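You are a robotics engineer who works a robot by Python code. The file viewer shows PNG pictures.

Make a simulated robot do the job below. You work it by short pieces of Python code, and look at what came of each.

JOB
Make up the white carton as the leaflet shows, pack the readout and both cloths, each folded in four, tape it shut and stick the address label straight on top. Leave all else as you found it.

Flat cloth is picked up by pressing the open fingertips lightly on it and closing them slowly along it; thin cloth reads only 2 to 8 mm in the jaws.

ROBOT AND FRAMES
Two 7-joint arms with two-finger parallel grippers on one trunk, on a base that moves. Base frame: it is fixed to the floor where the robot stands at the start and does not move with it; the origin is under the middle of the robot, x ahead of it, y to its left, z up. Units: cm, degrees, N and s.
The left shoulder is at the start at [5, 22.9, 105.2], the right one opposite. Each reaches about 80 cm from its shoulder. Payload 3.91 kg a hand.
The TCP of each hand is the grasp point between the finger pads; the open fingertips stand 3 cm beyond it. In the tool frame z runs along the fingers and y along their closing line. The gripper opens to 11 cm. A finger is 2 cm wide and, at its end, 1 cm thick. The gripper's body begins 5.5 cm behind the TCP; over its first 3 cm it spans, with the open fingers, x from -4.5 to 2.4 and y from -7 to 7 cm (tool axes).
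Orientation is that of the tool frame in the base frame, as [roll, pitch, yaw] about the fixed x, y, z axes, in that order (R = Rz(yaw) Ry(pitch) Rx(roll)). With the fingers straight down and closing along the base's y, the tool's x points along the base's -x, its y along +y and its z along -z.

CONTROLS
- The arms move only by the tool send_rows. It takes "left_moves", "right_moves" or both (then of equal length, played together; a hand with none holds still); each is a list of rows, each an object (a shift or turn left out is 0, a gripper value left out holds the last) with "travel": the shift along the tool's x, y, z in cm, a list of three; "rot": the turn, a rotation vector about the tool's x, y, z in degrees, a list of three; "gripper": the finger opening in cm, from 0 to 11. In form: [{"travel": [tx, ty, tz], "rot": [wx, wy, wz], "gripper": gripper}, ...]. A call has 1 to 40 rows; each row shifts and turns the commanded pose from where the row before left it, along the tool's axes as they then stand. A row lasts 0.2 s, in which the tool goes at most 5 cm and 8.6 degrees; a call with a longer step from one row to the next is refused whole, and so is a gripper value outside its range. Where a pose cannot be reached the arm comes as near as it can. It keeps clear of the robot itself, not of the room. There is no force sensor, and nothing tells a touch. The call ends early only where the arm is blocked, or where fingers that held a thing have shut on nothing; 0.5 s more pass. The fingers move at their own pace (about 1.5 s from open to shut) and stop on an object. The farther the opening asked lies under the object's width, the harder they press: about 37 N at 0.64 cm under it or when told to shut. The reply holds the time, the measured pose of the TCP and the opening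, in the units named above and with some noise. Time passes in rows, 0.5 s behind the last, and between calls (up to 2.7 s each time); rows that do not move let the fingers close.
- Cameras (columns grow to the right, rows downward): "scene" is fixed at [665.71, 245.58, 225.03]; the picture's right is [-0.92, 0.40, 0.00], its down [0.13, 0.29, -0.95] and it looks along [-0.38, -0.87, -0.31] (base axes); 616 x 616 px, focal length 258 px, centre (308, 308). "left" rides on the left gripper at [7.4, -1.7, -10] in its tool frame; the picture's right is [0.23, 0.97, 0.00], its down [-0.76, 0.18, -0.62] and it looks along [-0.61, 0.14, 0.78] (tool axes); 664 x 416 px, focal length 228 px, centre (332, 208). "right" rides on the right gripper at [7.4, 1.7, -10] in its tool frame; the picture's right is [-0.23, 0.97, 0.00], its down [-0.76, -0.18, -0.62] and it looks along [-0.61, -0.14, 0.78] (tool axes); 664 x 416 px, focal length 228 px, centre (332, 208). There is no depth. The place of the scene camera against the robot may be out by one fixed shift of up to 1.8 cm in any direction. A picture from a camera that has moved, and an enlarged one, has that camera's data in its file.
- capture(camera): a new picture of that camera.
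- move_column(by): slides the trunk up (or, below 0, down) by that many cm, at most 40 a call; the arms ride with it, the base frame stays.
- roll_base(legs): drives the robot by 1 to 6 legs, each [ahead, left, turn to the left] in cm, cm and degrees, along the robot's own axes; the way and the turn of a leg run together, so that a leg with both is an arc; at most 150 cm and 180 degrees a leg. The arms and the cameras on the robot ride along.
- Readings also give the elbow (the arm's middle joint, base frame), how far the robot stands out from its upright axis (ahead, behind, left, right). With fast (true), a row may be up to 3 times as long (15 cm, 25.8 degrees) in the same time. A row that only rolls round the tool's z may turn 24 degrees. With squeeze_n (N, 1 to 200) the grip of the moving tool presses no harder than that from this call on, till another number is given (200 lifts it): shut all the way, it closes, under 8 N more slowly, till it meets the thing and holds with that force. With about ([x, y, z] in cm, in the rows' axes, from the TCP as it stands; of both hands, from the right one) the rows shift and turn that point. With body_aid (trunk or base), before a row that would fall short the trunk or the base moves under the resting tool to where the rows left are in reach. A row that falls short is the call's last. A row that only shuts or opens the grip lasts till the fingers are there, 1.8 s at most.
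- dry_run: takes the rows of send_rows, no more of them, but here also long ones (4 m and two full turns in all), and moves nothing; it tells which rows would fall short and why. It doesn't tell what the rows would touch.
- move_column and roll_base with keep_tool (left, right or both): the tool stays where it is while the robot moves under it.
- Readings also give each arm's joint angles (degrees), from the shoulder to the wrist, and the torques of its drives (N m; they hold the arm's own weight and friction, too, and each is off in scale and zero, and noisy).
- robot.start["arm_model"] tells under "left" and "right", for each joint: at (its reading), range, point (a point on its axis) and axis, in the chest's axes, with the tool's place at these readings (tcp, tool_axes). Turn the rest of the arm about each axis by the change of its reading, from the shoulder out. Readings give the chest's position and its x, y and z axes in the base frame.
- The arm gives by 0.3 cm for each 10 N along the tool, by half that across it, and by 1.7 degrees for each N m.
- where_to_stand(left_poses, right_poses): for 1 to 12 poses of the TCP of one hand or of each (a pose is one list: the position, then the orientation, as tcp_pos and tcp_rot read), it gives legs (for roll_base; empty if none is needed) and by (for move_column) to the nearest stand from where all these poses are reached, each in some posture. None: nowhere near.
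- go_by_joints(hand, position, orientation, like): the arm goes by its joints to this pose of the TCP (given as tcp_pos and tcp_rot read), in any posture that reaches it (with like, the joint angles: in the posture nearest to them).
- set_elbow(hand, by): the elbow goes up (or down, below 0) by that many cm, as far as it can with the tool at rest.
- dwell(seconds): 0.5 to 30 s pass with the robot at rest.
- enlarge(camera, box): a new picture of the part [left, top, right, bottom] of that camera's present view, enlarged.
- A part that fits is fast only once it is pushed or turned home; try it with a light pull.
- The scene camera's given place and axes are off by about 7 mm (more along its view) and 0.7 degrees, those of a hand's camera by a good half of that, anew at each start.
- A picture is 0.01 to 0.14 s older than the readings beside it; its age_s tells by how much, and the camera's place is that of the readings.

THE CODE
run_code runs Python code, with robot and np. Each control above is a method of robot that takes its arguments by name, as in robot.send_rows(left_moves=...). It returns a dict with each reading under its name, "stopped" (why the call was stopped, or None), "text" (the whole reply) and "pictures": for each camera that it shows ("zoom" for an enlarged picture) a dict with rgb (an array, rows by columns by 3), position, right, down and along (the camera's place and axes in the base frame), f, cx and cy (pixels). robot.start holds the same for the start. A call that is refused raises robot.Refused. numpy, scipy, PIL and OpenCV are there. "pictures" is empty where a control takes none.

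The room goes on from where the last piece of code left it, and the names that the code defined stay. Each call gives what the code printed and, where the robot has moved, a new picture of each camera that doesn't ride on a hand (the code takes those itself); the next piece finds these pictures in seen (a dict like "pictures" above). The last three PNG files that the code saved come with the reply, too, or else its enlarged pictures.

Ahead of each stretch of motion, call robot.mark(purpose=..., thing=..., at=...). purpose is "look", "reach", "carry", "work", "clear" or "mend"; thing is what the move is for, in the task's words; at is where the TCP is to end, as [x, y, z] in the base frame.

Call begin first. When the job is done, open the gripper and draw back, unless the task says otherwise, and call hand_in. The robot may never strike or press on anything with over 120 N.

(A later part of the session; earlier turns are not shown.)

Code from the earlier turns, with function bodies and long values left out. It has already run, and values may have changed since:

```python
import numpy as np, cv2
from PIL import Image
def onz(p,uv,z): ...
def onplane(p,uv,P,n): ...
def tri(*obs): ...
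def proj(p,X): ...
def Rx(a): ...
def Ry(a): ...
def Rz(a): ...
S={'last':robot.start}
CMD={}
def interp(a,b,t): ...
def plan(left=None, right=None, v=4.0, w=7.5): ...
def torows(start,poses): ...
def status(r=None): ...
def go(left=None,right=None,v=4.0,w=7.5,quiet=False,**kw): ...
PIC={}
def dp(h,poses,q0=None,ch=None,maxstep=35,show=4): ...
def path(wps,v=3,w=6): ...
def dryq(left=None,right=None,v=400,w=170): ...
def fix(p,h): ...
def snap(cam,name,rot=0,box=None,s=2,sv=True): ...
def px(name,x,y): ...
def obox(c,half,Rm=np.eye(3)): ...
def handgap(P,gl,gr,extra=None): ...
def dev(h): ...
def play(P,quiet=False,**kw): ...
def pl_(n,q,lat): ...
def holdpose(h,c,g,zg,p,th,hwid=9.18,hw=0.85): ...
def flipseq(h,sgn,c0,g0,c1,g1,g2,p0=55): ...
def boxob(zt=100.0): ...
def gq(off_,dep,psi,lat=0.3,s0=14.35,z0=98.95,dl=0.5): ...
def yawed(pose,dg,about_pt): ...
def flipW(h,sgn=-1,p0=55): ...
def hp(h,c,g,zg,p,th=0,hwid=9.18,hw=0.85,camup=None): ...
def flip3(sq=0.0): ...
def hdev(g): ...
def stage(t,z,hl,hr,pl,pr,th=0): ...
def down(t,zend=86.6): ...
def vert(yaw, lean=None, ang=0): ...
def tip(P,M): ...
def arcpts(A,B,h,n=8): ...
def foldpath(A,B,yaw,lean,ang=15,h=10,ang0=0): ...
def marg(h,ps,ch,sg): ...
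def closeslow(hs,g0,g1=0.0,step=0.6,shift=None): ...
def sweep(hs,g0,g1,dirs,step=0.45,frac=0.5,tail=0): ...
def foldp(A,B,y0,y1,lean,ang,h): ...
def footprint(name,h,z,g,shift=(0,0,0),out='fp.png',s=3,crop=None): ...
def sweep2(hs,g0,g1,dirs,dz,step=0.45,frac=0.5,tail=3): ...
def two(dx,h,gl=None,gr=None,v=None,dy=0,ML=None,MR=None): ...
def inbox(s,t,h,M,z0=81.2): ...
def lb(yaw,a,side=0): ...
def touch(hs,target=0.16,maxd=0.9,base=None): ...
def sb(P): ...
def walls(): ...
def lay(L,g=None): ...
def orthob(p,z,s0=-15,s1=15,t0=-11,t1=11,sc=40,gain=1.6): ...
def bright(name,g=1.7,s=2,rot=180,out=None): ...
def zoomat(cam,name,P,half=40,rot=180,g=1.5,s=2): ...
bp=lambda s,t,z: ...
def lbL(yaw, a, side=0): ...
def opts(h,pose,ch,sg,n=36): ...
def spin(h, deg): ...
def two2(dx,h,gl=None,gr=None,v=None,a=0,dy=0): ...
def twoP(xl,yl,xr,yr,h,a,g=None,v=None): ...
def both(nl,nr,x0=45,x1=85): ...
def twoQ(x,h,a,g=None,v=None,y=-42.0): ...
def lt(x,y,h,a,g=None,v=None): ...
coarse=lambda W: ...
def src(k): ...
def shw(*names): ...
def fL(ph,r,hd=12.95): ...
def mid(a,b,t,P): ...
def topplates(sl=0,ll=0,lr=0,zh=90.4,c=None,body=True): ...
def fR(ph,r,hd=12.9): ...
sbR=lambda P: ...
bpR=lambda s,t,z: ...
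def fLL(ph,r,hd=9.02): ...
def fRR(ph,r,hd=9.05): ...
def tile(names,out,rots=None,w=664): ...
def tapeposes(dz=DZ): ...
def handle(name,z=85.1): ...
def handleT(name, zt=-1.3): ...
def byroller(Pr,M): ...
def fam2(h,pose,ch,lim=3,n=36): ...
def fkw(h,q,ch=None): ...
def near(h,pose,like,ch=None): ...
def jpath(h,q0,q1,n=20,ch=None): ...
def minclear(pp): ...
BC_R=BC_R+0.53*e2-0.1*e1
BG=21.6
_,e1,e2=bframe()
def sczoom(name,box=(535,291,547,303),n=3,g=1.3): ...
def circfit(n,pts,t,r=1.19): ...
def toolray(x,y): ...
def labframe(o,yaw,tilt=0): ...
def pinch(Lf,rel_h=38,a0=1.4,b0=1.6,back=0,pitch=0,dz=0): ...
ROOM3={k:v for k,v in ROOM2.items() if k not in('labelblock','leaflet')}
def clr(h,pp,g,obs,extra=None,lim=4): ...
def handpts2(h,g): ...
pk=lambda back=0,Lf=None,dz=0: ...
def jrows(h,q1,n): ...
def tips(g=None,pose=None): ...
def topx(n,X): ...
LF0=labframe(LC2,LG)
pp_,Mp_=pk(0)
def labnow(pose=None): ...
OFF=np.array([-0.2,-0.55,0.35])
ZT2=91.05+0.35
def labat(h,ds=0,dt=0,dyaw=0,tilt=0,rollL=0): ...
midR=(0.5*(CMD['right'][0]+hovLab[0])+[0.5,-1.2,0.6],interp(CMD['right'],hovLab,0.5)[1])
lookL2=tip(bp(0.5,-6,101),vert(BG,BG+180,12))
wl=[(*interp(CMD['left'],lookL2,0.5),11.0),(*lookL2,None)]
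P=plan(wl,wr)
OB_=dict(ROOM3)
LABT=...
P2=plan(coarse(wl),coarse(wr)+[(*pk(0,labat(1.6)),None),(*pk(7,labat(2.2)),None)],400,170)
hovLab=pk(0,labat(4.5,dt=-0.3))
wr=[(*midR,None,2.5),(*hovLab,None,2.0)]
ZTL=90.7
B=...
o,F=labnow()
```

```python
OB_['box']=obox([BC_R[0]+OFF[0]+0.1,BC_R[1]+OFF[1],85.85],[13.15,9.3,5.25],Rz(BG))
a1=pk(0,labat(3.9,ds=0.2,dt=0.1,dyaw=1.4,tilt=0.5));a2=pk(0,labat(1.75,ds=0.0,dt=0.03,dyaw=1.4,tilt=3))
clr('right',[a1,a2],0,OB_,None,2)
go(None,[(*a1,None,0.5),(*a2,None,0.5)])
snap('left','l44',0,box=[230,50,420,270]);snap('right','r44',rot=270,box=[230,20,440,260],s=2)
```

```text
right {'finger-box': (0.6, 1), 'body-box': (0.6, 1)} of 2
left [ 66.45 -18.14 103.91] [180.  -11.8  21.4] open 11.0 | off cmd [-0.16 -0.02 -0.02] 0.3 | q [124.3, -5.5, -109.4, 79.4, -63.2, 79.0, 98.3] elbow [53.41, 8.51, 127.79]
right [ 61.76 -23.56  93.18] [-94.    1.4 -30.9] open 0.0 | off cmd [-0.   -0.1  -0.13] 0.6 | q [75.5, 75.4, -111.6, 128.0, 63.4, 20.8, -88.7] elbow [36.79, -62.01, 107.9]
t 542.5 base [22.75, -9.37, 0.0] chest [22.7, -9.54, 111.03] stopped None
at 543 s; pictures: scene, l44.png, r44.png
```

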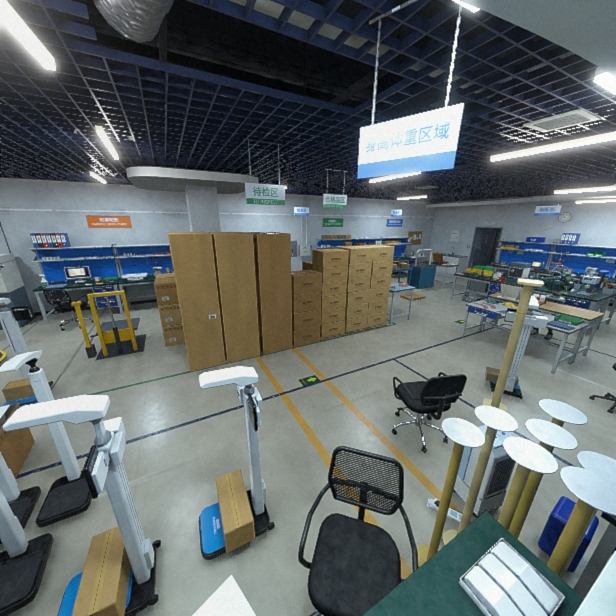

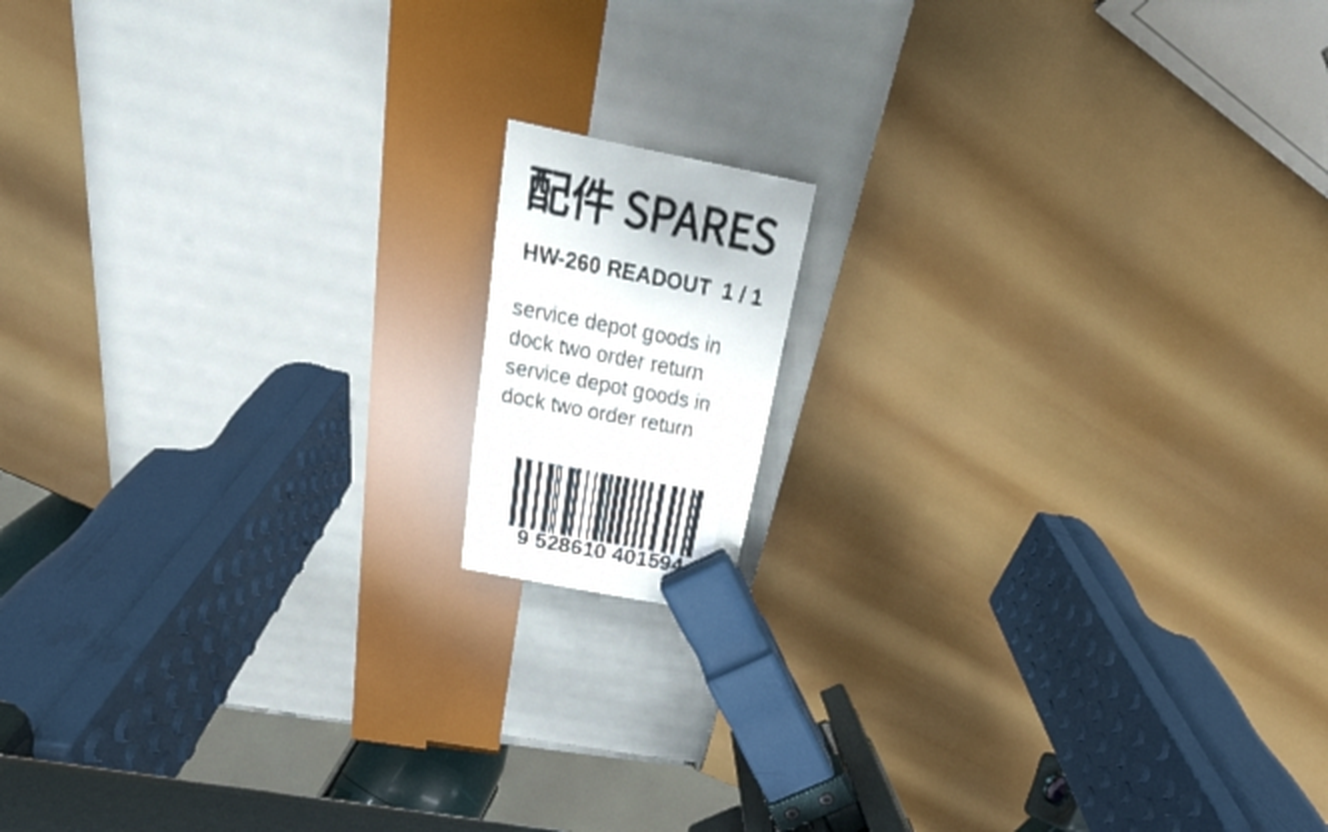

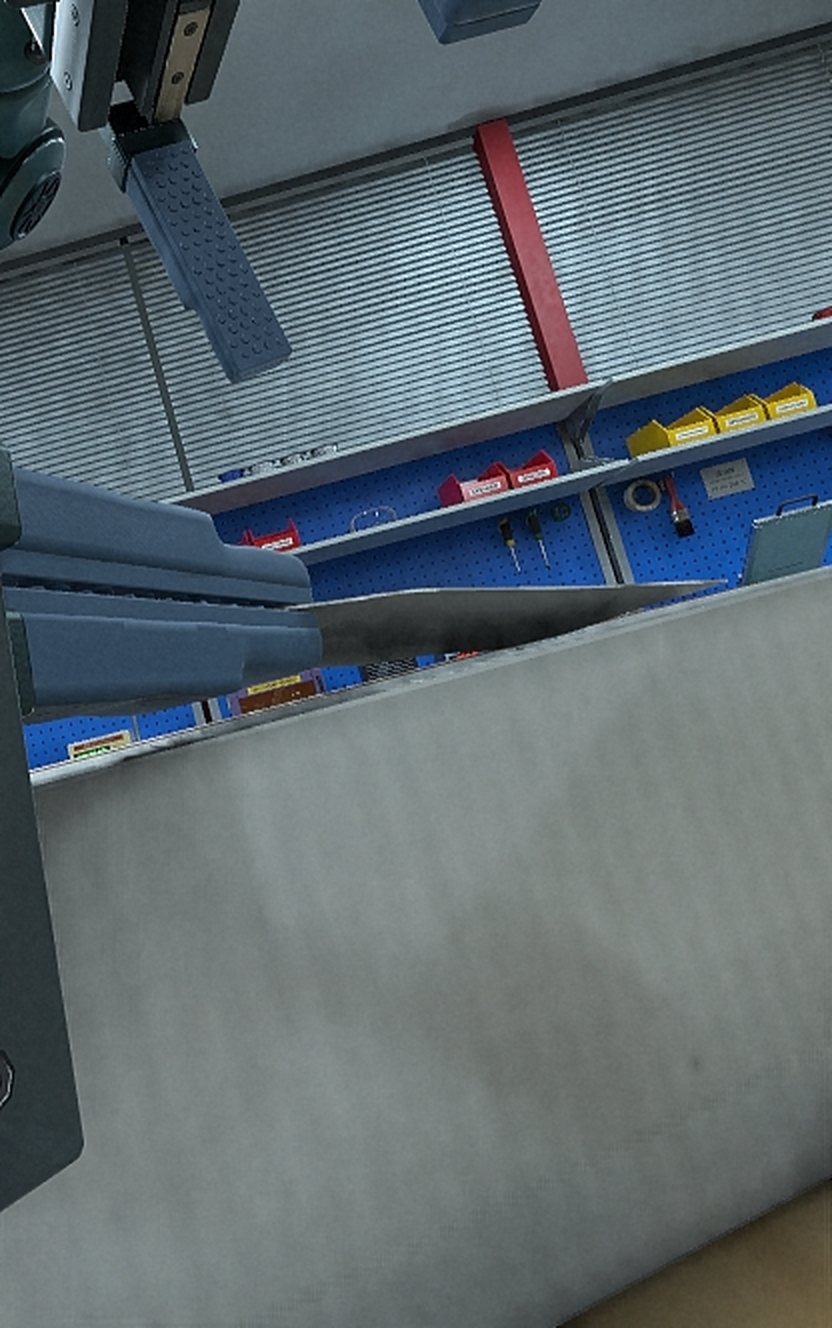

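```python
n='l44'
B={'left edge':[(73,2),(110,485)],'right edge':[(913,2),(760,570),(705,762)],'tape L':[(391,2),(353,738)],'tape R':[(607,2),(589,133),(521,586),(500,750)],'near end':[(226,706),(697,765)]}
for k,v in B.items(): print(k,[sb(onz(*px(n,*q),ZTL)) for q in v])
for k,q,dz in(('far-left',(508,120),0.05),('far-right',(816,185),0.35),('near-left',(461,568),1.5),('right edge',(738,560),1.9),('near edge',(664,604),1.95)):
    print(k,[sb(onz(*px(n,*q),ZTL+dz+e)) for e in(-0.3,0,0.3)])
o,F=labnow();print('pinch z',o[2],'box edge',[(sbR(onplane(*px('r44',*q),bpR(0,-9.3,0)+OFF,e2))) for q in((35,786),(830,567))],'far-right',sbR(onplane(*px('r44',727,581),o,F[:,1])))
```

```text
left edge [array([ 5.56,  8.82, 90.7 ]), array([-5.97,  8.91, 90.7 ])]
right edge [array([ 9.67, -9.65, 90.7 ]), array([-5.07, -9.72, 90.7 ]), array([-12.46,  -9.65,  90.7 ])]
tape L [array([ 7.08,  2.  , 90.7 ]), array([-13.52,   2.  ,  90.7 ])]
tape R [array([ 8.13, -2.75, 90.7 ]), array([ 5.44, -2.77, 90.7 ]), array([-6.97, -2.69, 90.7 ]), array([-13.17,  -2.76,  90.7 ])]
near end [array([-12.96,   5.97,  90.7 ]), array([-12.63,  -9.4 ,  90.7 ])]
far-left [array([ 5.31, -0.81, 90.45]), array([ 5.31, -0.85, 90.75]), array([ 5.3 , -0.89, 91.05])]
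far-right [array([ 5.51, -8.48, 90.75]), array([ 5.5 , -8.43, 91.05]), array([ 5.5 , -8.37, 91.35])]
near-left [array([-6.11, -1.03, 91.9 ]), array([-5.96, -1.07, 92.2 ]), array([-5.81, -1.11, 92.5 ])]
right edge [array([-4.21, -8.66, 92.3 ]), array([-4.08, -8.6 , 92.6 ]), array([-3.95, -8.54, 92.9 ])]
near edge [array([-5.94, -6.87, 92.35]), array([-5.79, -6.83, 92.65]), array([-5.64, -6.8 , 92.95])]
pinch z 93.03347035714519 box edge [array([-9.98, -9.74, 90.94]), array([ 6.63, -9.74, 91.4 ])] far-right [ 5.35 -8.54 91.64]
at 543 s; pictures: none, as the robot has not moved
```

```python
a3=pk(0,labat(1.8,ds=0.25,dt=-0.03,dyaw=0.2,tilt=3))
MP=vert(BG,BG+180,4)
pr=lambda s,z,t=-4.9: tip(bp(s,t,z),MP)
wl=[(*pr(3,97),4.2,1.4),(*pr(4.3,92.2),None,1.2)]
wr=[(*a3,None)]
P=plan(wl,wr);handgap(P,8,0)
robot.mark(purpose='work',thing='address label, pressing it onto the carton',at=[float(x) for x in pr(4.3,90.4)[0]])
play(P)
snap('left','l45',0)
n='l45';d0=dev('left').copy()
```

```text
hand to hand (5.9, 4)
left [ 69.93 -15.55  95.15] [-179.8   -4.2   21.5] open 4.18 | off cmd [-0.19 -0.01 -0.04] 0.3 | q [112.2, -2.2, -114.3, 76.0, -65.5, 73.3, 91.7] elbow [56.59, 10.31, 121.88]
right [ 61.94 -23.51  93.3 ] [-94.    1.5 -32. ] open 0.0 | off cmd [-0.06 -0.1  -0.06] 0.6 | q [77.0, 75.2, -113.1, 128.5, 68.5, 20.9, -93.2] elbow [37.0, -61.89, 108.09]
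t 544.8 base [22.75, -9.37, 0.0] chest [22.7, -9.53, 111.0] stopped None
at 545 s; pictures: scene, l45.png
```

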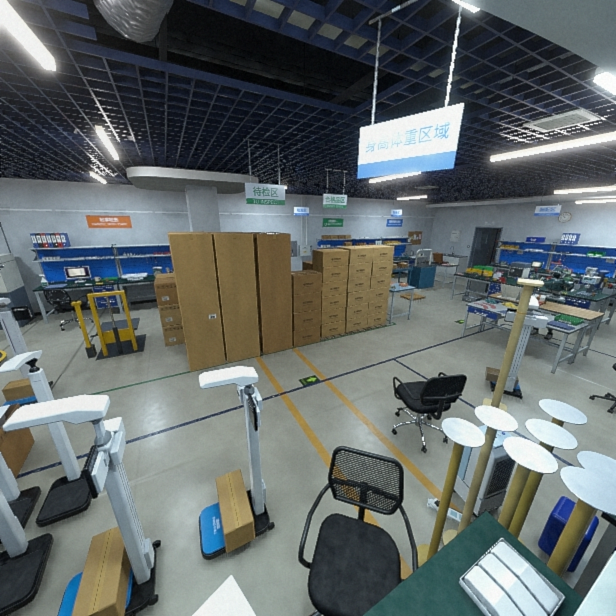

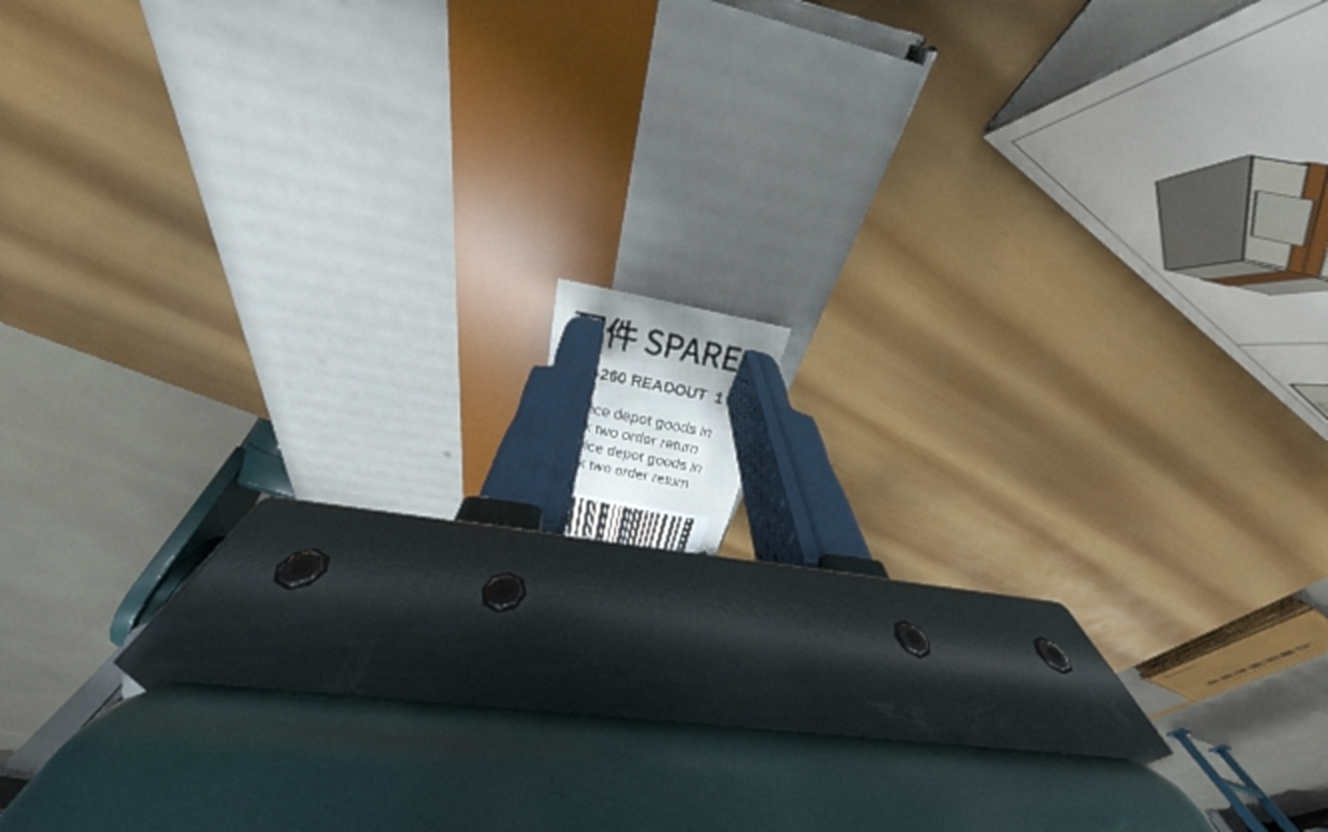

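```python
n='l45'
print('tape R',[sb(onz(*px(n,*q),ZTL)) for q in((658,2),(612,287))],'tape L',[sb(onz(*px(n,*q),ZTL)) for q in((447,2),(463,495))],'edge',[sb(onz(*px(n,*q),ZTL)) for q in((937,52),(800,365))])
a,b=[sb(onz(*px(n,*q),ZTL+dz)) for q,dz in(((558,279),0.05),((790,328),0.3))];print(a,b,np.degrees(np.arctan2(b[0]-a[0],a[1]-b[1])))
print(tri(px('l45',558,279),px('l44',508,120)))
go([(*pr(4.3,90.5),None,0.7)],quiet=True);print(dev('left'))
touch(['left'],target=0.36,maxd=0.8,base={'left':-0.04});status()
snap('left','l46',0);snap('right','r46',rot=270,box=[230,20,440,260],s=2)
```

```text
tape R [array([12.59, -2.75, 90.7 ]), array([ 5.71, -2.73, 90.7 ])] tape L [array([11.53,  2.02, 90.7 ]), array([-4.42,  2.05, 90.7 ])] edge [array([13.19, -9.63, 90.7 ]), array([ 4.34, -9.61, 90.7 ])]
[ 5.63 -1.06 90.75] [ 5.69 -8.63 91.  ] 0.45411820144750803
(array([ 69.76, -11.31,  89.87]), [0.1, 0.1])
[-0.19 -0.03  0.29]
left [ 69.93 -15.57  93.78] [-180.    -4.2   21.5] open 4.16 | off cmd [-0.19 -0.03  0.29] 0.2 | q [110.9, -2.5, -115.1, 76.2, -66.5, 71.8, 92.2] elbow [56.91, 10.2, 121.22]
right [ 61.95 -23.5   93.32] [-94.1   1.4 -32. ] open 0.0 | off cmd [-0.05 -0.09 -0.04] 0.5 | q [77.0, 75.2, -113.1, 128.4, 68.5, 20.9, -93.3] elbow [37.0, -61.89, 108.09]
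t 545.6 base [22.75, -9.37, 0.0] chest [22.66, -9.52, 111.02] stopped None
at 546 s; pictures: scene, l46.png, r46.png
```

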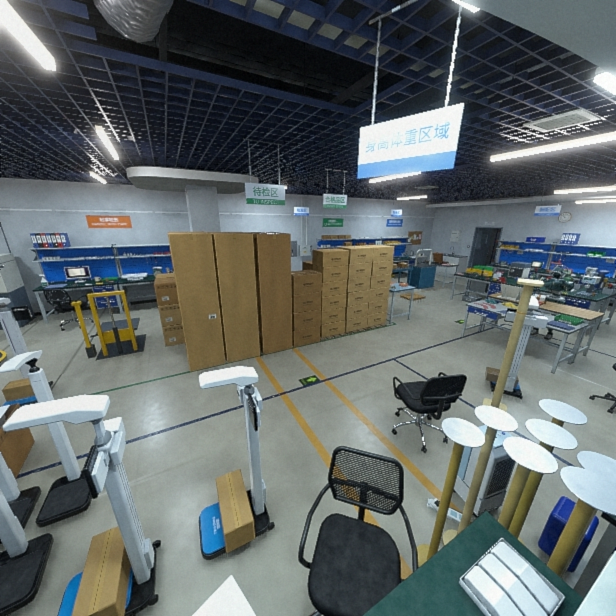

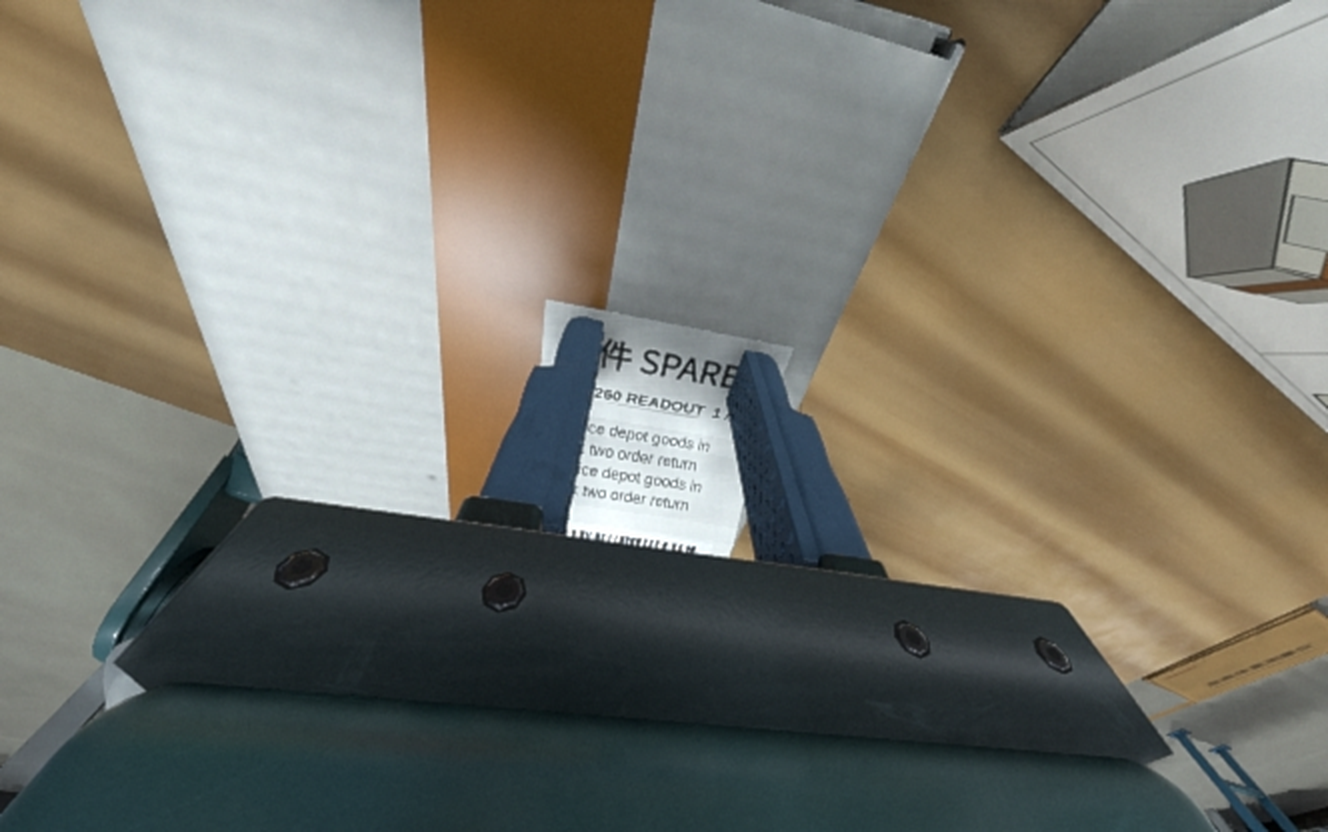

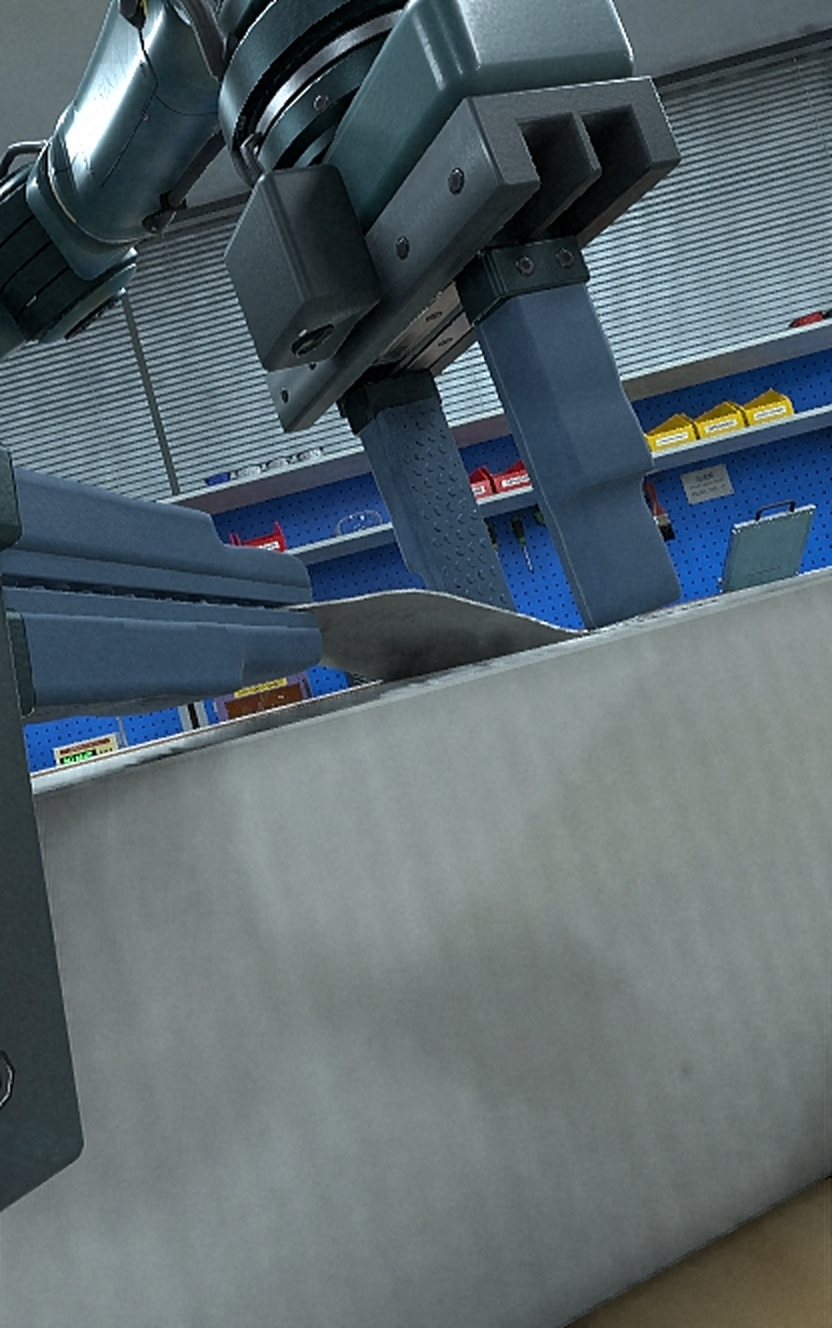

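```python
p_,M_=CMD['right'];zz=M_[:,2]
W=[(p_+[0,0,0.15],M_,1.3),(p_+[0,0,0.3],M_,None),(p_+[0,0,0.3],M_,None),(p_+[0,0,0.3],M_,None),(p_-3*zz+[0,0,0.2],M_,None,1.0),(p_-6*zz+2.5*M_[:,0]+[0,0,1.5],M_,None,2.5)]
dryq(None,coarse(W))
robot.mark(purpose='clear',thing='address label',at=[float(x) for x in W[-1][0]])
go(None,W,squeeze_n=200)
snap('left','l47',0);snap('right','r47',rot=270,box=[230,20,440,260],s=2)
```

```text
DRY: every row is in reach
left [ 69.92 -15.58  93.78] [179.9  -4.2  21.5] open 4.18 | off cmd [-0.2  -0.04  0.29] 0.2 | q [110.9, -2.4, -115.1, 76.2, -66.5, 71.8, 92.2] elbow [56.91, 10.2, 121.22]
right [ 60.82 -29.91  95.17] [-94.2   1.3 -32.1] open 1.3 | off cmd [-0.12 -0.1  -0.07] 0.5 | q [86.4, 88.4, -118.7, 127.8, 33.8, 24.6, -57.2] elbow [30.21, -63.4, 109.91]
t 547.8 base [22.75, -9.37, 0.0] chest [22.65, -9.53, 111.0] stopped None
at 548 s; pictures: scene, l47.png, r47.png
```

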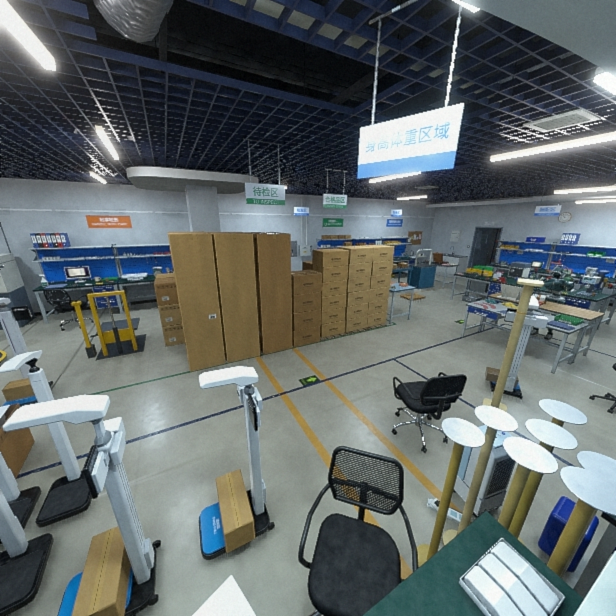

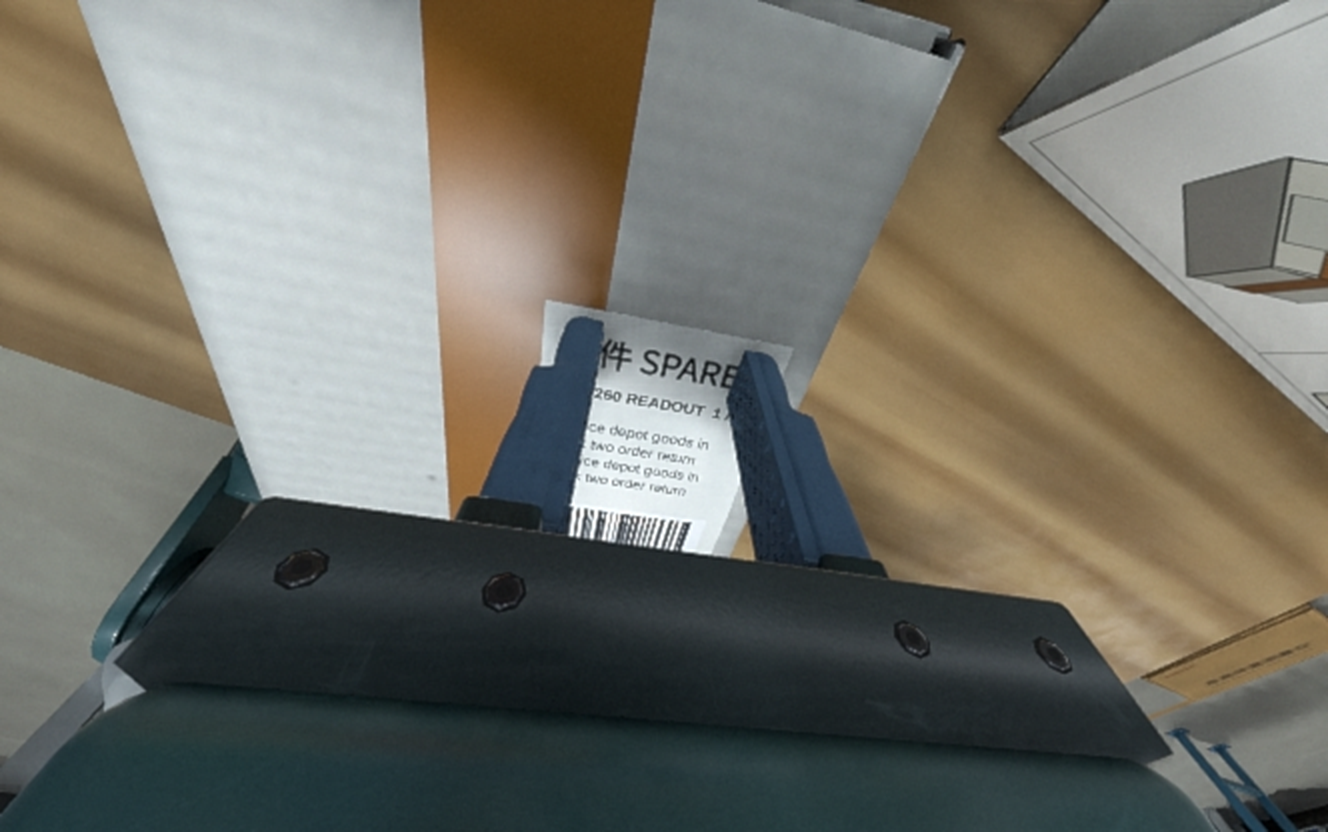

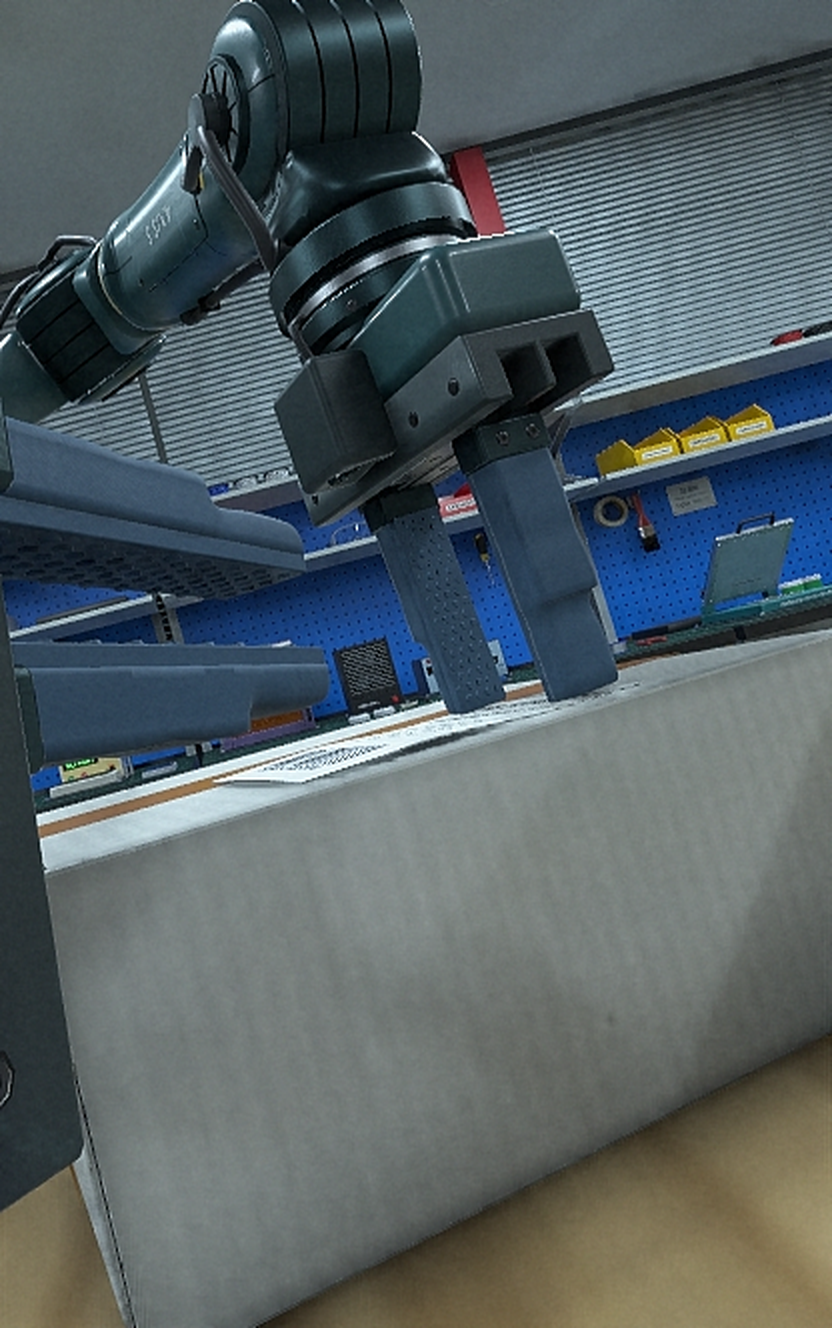

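```python
def side(name):
    p=robot.capture(camera='right')['pictures']['right'];u,v=proj(fix(p,'right'),bpR(0,-6,91.2)+OFF*[1,1,0])
    snap('right',name,rot=270,box=[u-32,v-66,u+32,v+56],s=2,sv=False)
    im=Image.fromarray(PIC[name]['rgb'].astype(np.uint8)).rotate(270,expand=True);im=im.resize((1328,int(1328*im.height/im.width)),Image.LANCZOS);im.save(name+'.png')
side('r48')
def dab(s,g=None,z=90.45,t=-4.87,up=91.5): return [(*pr(s+1.2,up,t),g,2.0),(*pr(s,up-0.3,t),None,2.0),(*pr(s,z,t),None,1.0),(None,None,None)]
robot.mark(purpose='work',thing='address label, pressing it down',at=[float(x) for x in pr(-4.5,90.45)[0]])
go([(*pr(4.3,91.5),None,1.5)]+dab(2.0)[1:]);side('r49');print(PIC['r49']['rgb'].shape)
```

```text
left [ 67.78 -16.35  93.77] [179.9  -4.3  21.5] open 4.14 | off cmd [-0.19  0.01  0.33] 0.3 | q [112.1, -2.8, -114.7, 80.3, -66.8, 70.8, 96.4] elbow [56.59, 10.02, 121.91]
right [ 60.88 -29.88  95.21] [-94.2   1.3 -32.1] open 1.3 | off cmd [-0.06 -0.07 -0.03] 0.5 | q [86.3, 88.3, -118.6, 127.8, 33.9, 24.6, -57.3] elbow [30.29, -63.41, 109.91]
t 549.1 base [22.75, -9.37, 0.0] chest [22.65, -9.51, 111.02] stopped None
(416, 664, 3)
at 549 s; pictures: scene
```

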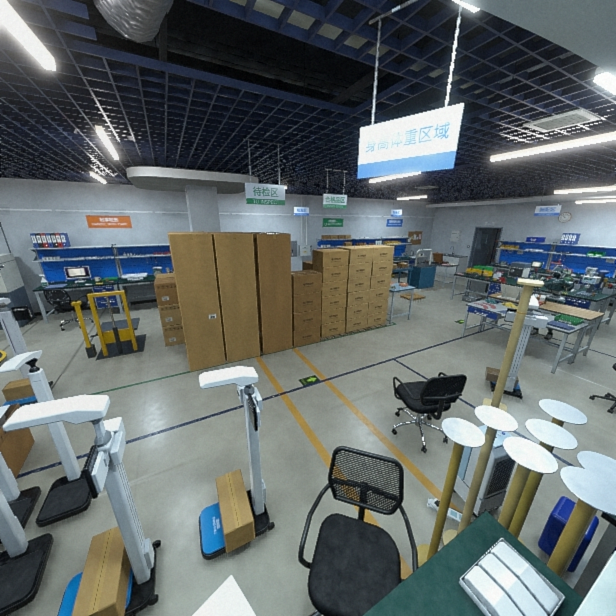

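```python
def sideim(name):
    im=Image.fromarray(PIC[name]['rgb'].astype(np.uint8)).rotate(270,expand=True);im=im.crop((0,240,416,420)).resize((1248,540),Image.LANCZOS);return np.array(im)
Image.fromarray(np.vstack([sideim('r48'),sideim('r49')])).save('sd.png')
snap('left','l49',0,box=[230,100,440,280])
```

```text
at 549 s; pictures: sd.png, l49.png
```

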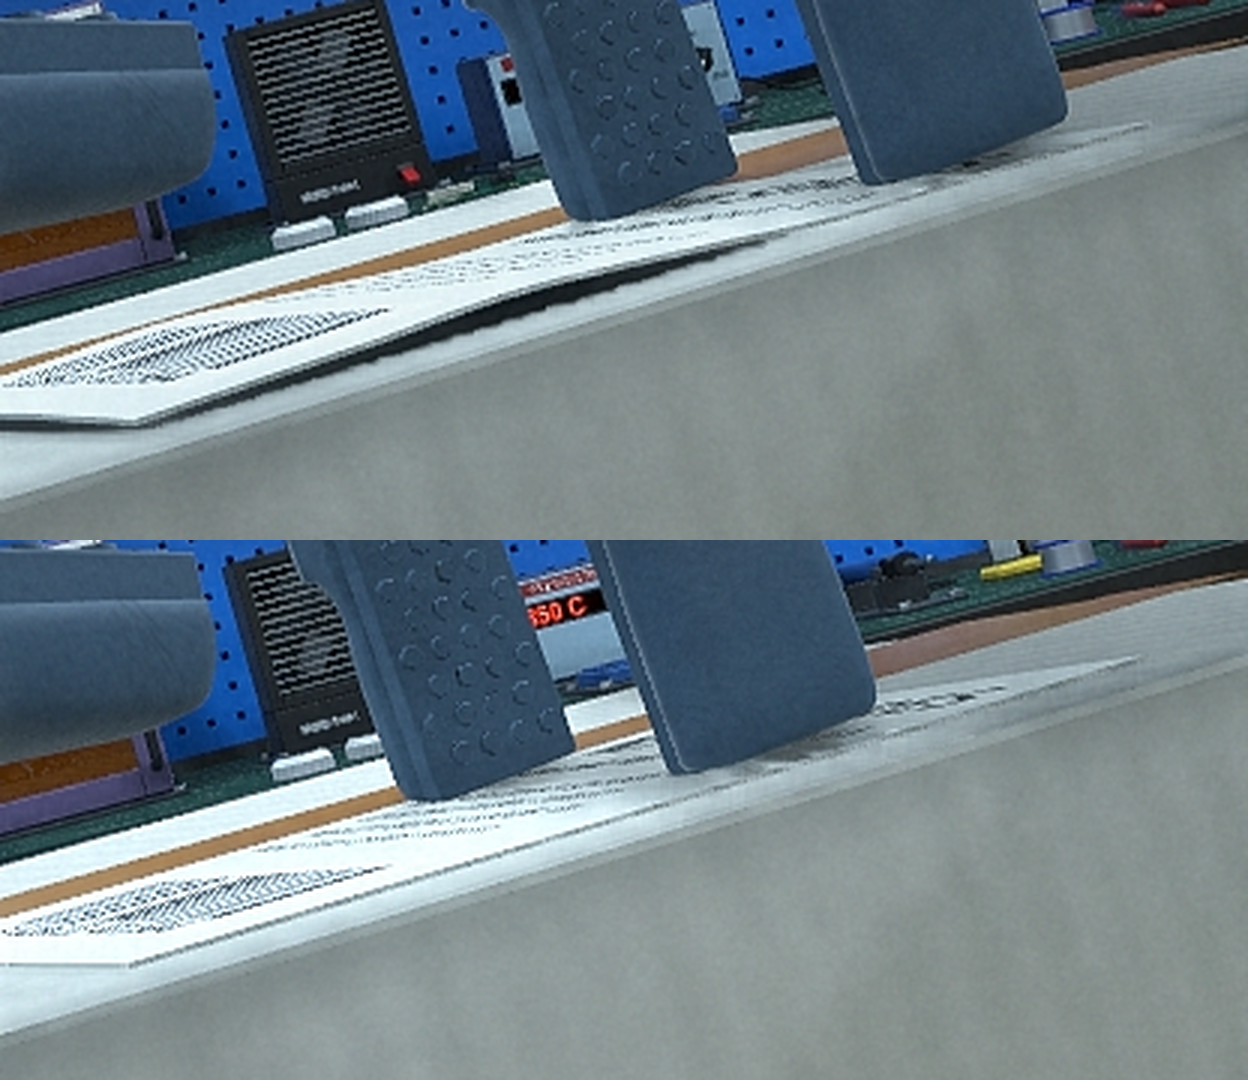

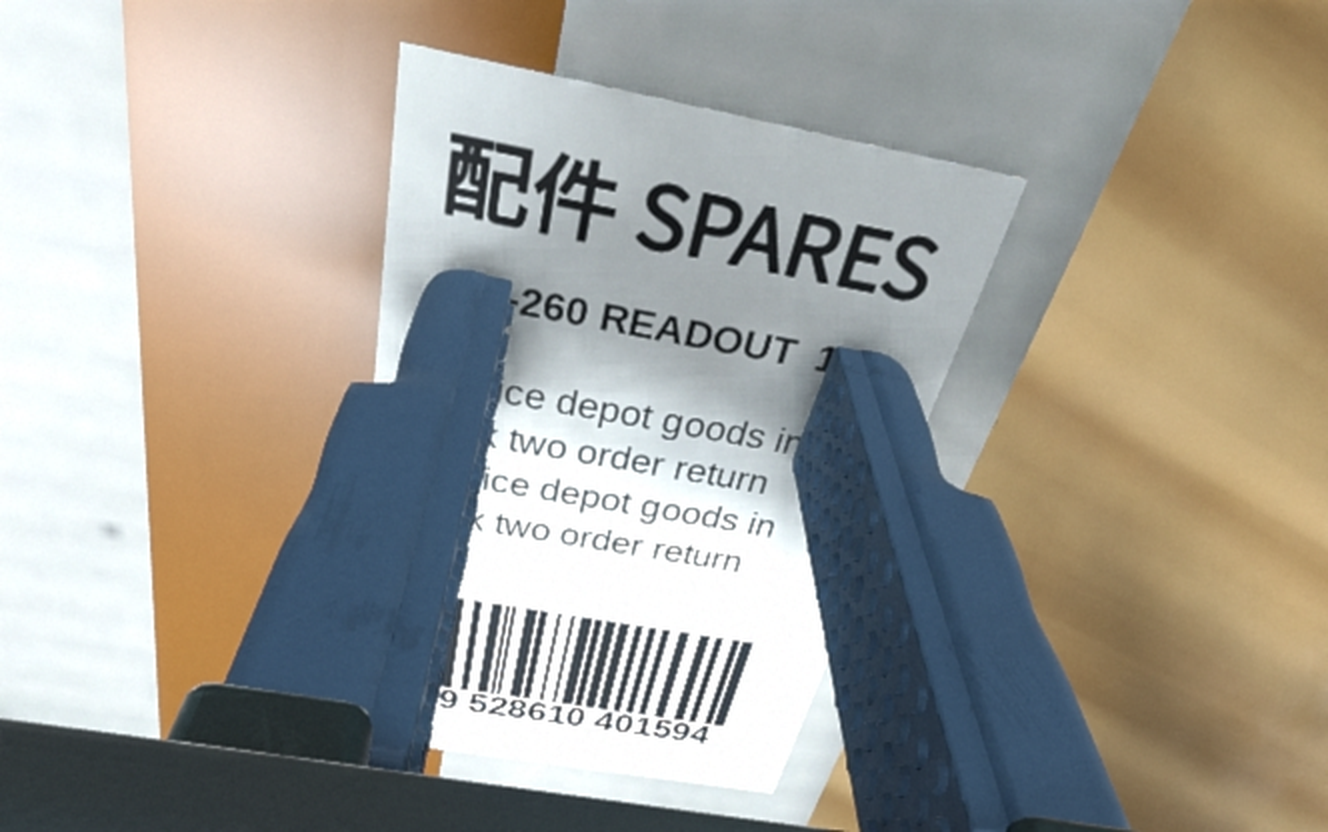

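```python
import inspect
try:
    status()
except Exception as e:
    print(e)
print(dab(-0.2))
```

```text
left [ 67.78 -16.35  93.77] [179.9  -4.3  21.5] open 4.14 | off cmd [-0.19  0.01  0.33] 0.3 | q [112.1, -2.8, -114.7, 80.3, -66.8, 70.8, 96.4] elbow [56.59, 10.02, 121.91]
right [ 60.88 -29.88  95.21] [-94.2   1.3 -32.1] open 1.3 | off cmd [-0.06 -0.07 -0.03] 0.5 | q [86.3, 88.3, -118.6, 127.8, 33.9, 24.6, -57.3] elbow [30.29, -63.41, 109.91]
t 549.1 base [22.75, -9.37, 0.0] chest [22.65, -9.51, 111.02] stopped None
[(array([ 67.05, -16.73,  94.49]), array([[ 0.93,  0.37,  0.06],
       [ 0.37, -0.93,  0.03],
       [ 0.07,  0.  , -1.  ]]), None, 2.0), (array([ 65.93, -17.17,  94.19]), array([[ 0.93,  0.37,  0.06],
       [ 0.37, -0.93,  0.03],
       [ 0.07,  0.  , -1.  ]]), None, 2.0), (array([ 65.93, -17.17,  93.44]), array([[ 0.93,  0.37,  0.06],
       [ 0.37, -0.93,  0.03],
       [ 0.07,  0.  , -1.  ]]), None, 1.0), (None, None, None)]
at 549 s; pictures: none, as the robot has not moved
```

```python
robot.mark(purpose='work',thing='address label',at=[float(x) for x in pr(-4.6,90.45)[0]])
sp=2.0
for s in [-0.2,-2.4,-4.6]:
    r=go([(*pr(sp,91.5),None,1.5)]+dab(s)[1:],quiet=True)
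    print(s,dev('left'),S['last']['stopped'],S['last']['left_opening'])
    sp=s
side('sd9')
snap('left','lf9',rot=0,s=2)
Image.fromarray(sideim('sd9')).save('sd9b.png')
```

```text
-0.2 [-0.17 -0.01  0.33] None 4.16
-2.4 [-0.22 -0.01  0.34] None 4.16
-4.6 [-0.22  0.03  0.31] None 4.16
at 552 s; pictures: scene, lf9.png, sd9b.png
```

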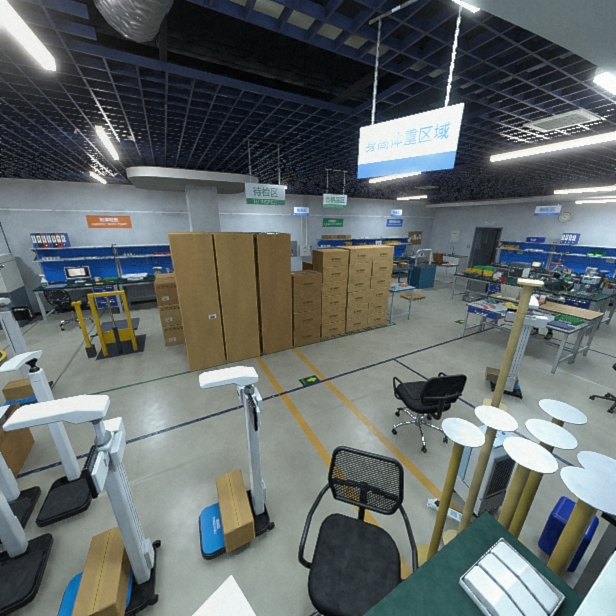

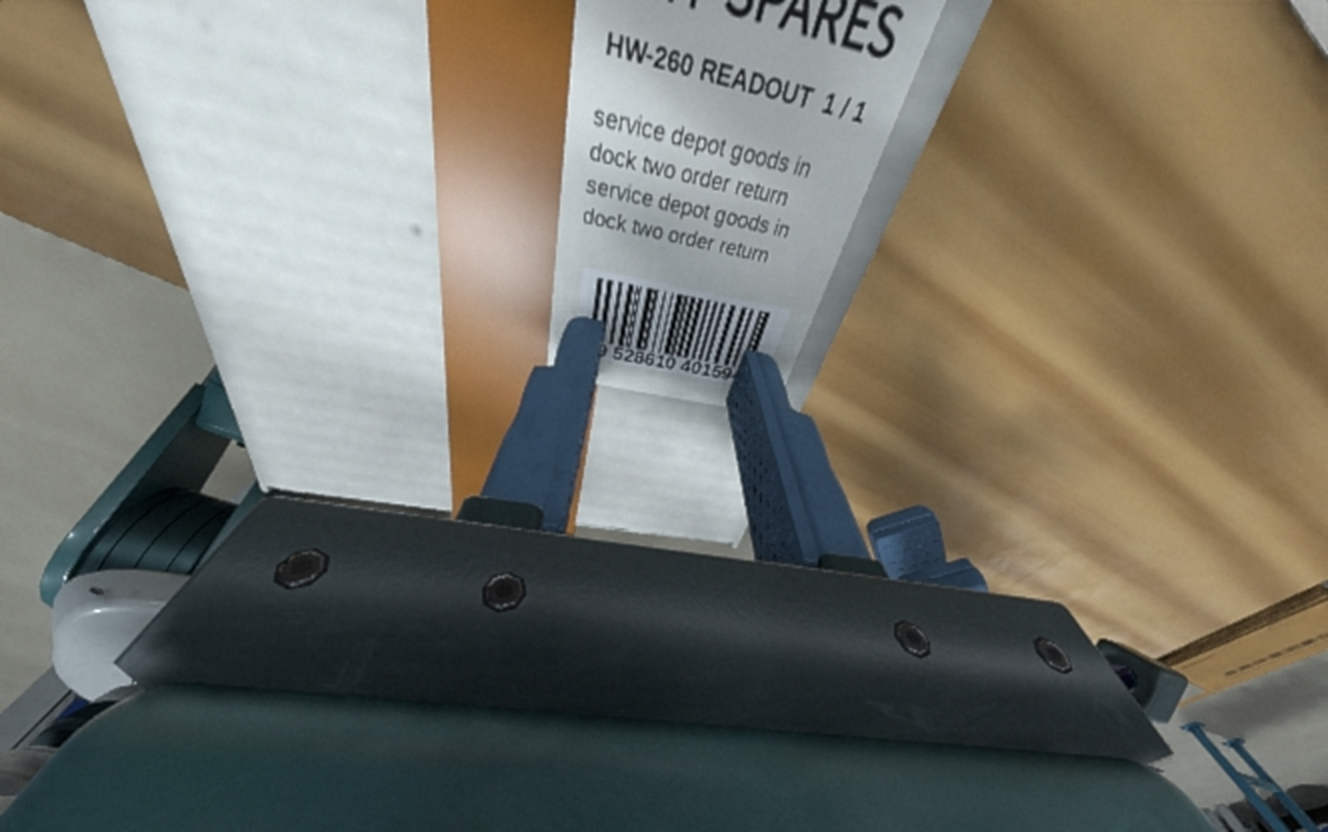

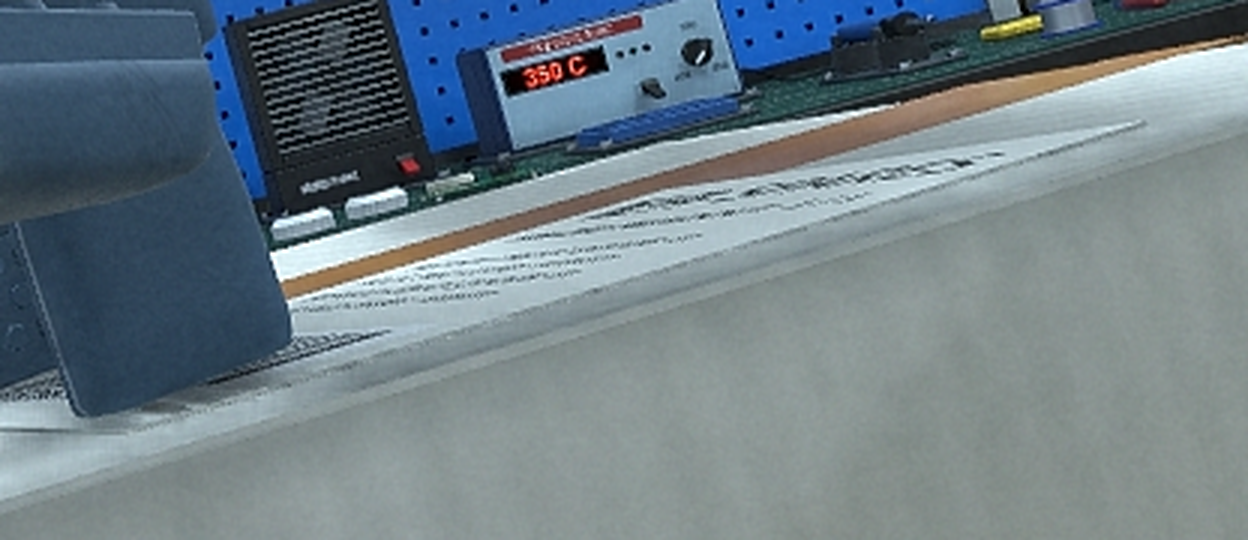

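```python
p=robot.capture(camera='right')['pictures']['right'];pf=fix(p,'right')
for nm,(s,t) in {'c1':(5.0,-8.3),'c2':(3,-3)}.items():
    u,v=proj(pf,bpR(s,t,91.1)+OFF*[1,1,0]);print(u,v)
    snap('right',nm,rot=270,box=[u-22,v-30,u+22,v+30],s=2,sv=False)
    im=Image.fromarray(PIC[nm]['rgb'].astype(np.uint8)).rotate(270,expand=True);print(im.size);im=im.resize((1100,int(1100*im.height/im.width)),Image.LANCZOS);im.save(nm+'.png')
```

```text
345.17546089451747 75.47731639005573
(416, 664)
353.1795555538052 123.95880820260449
(416, 664)
at 552 s; pictures: c1.png, c2.png
```

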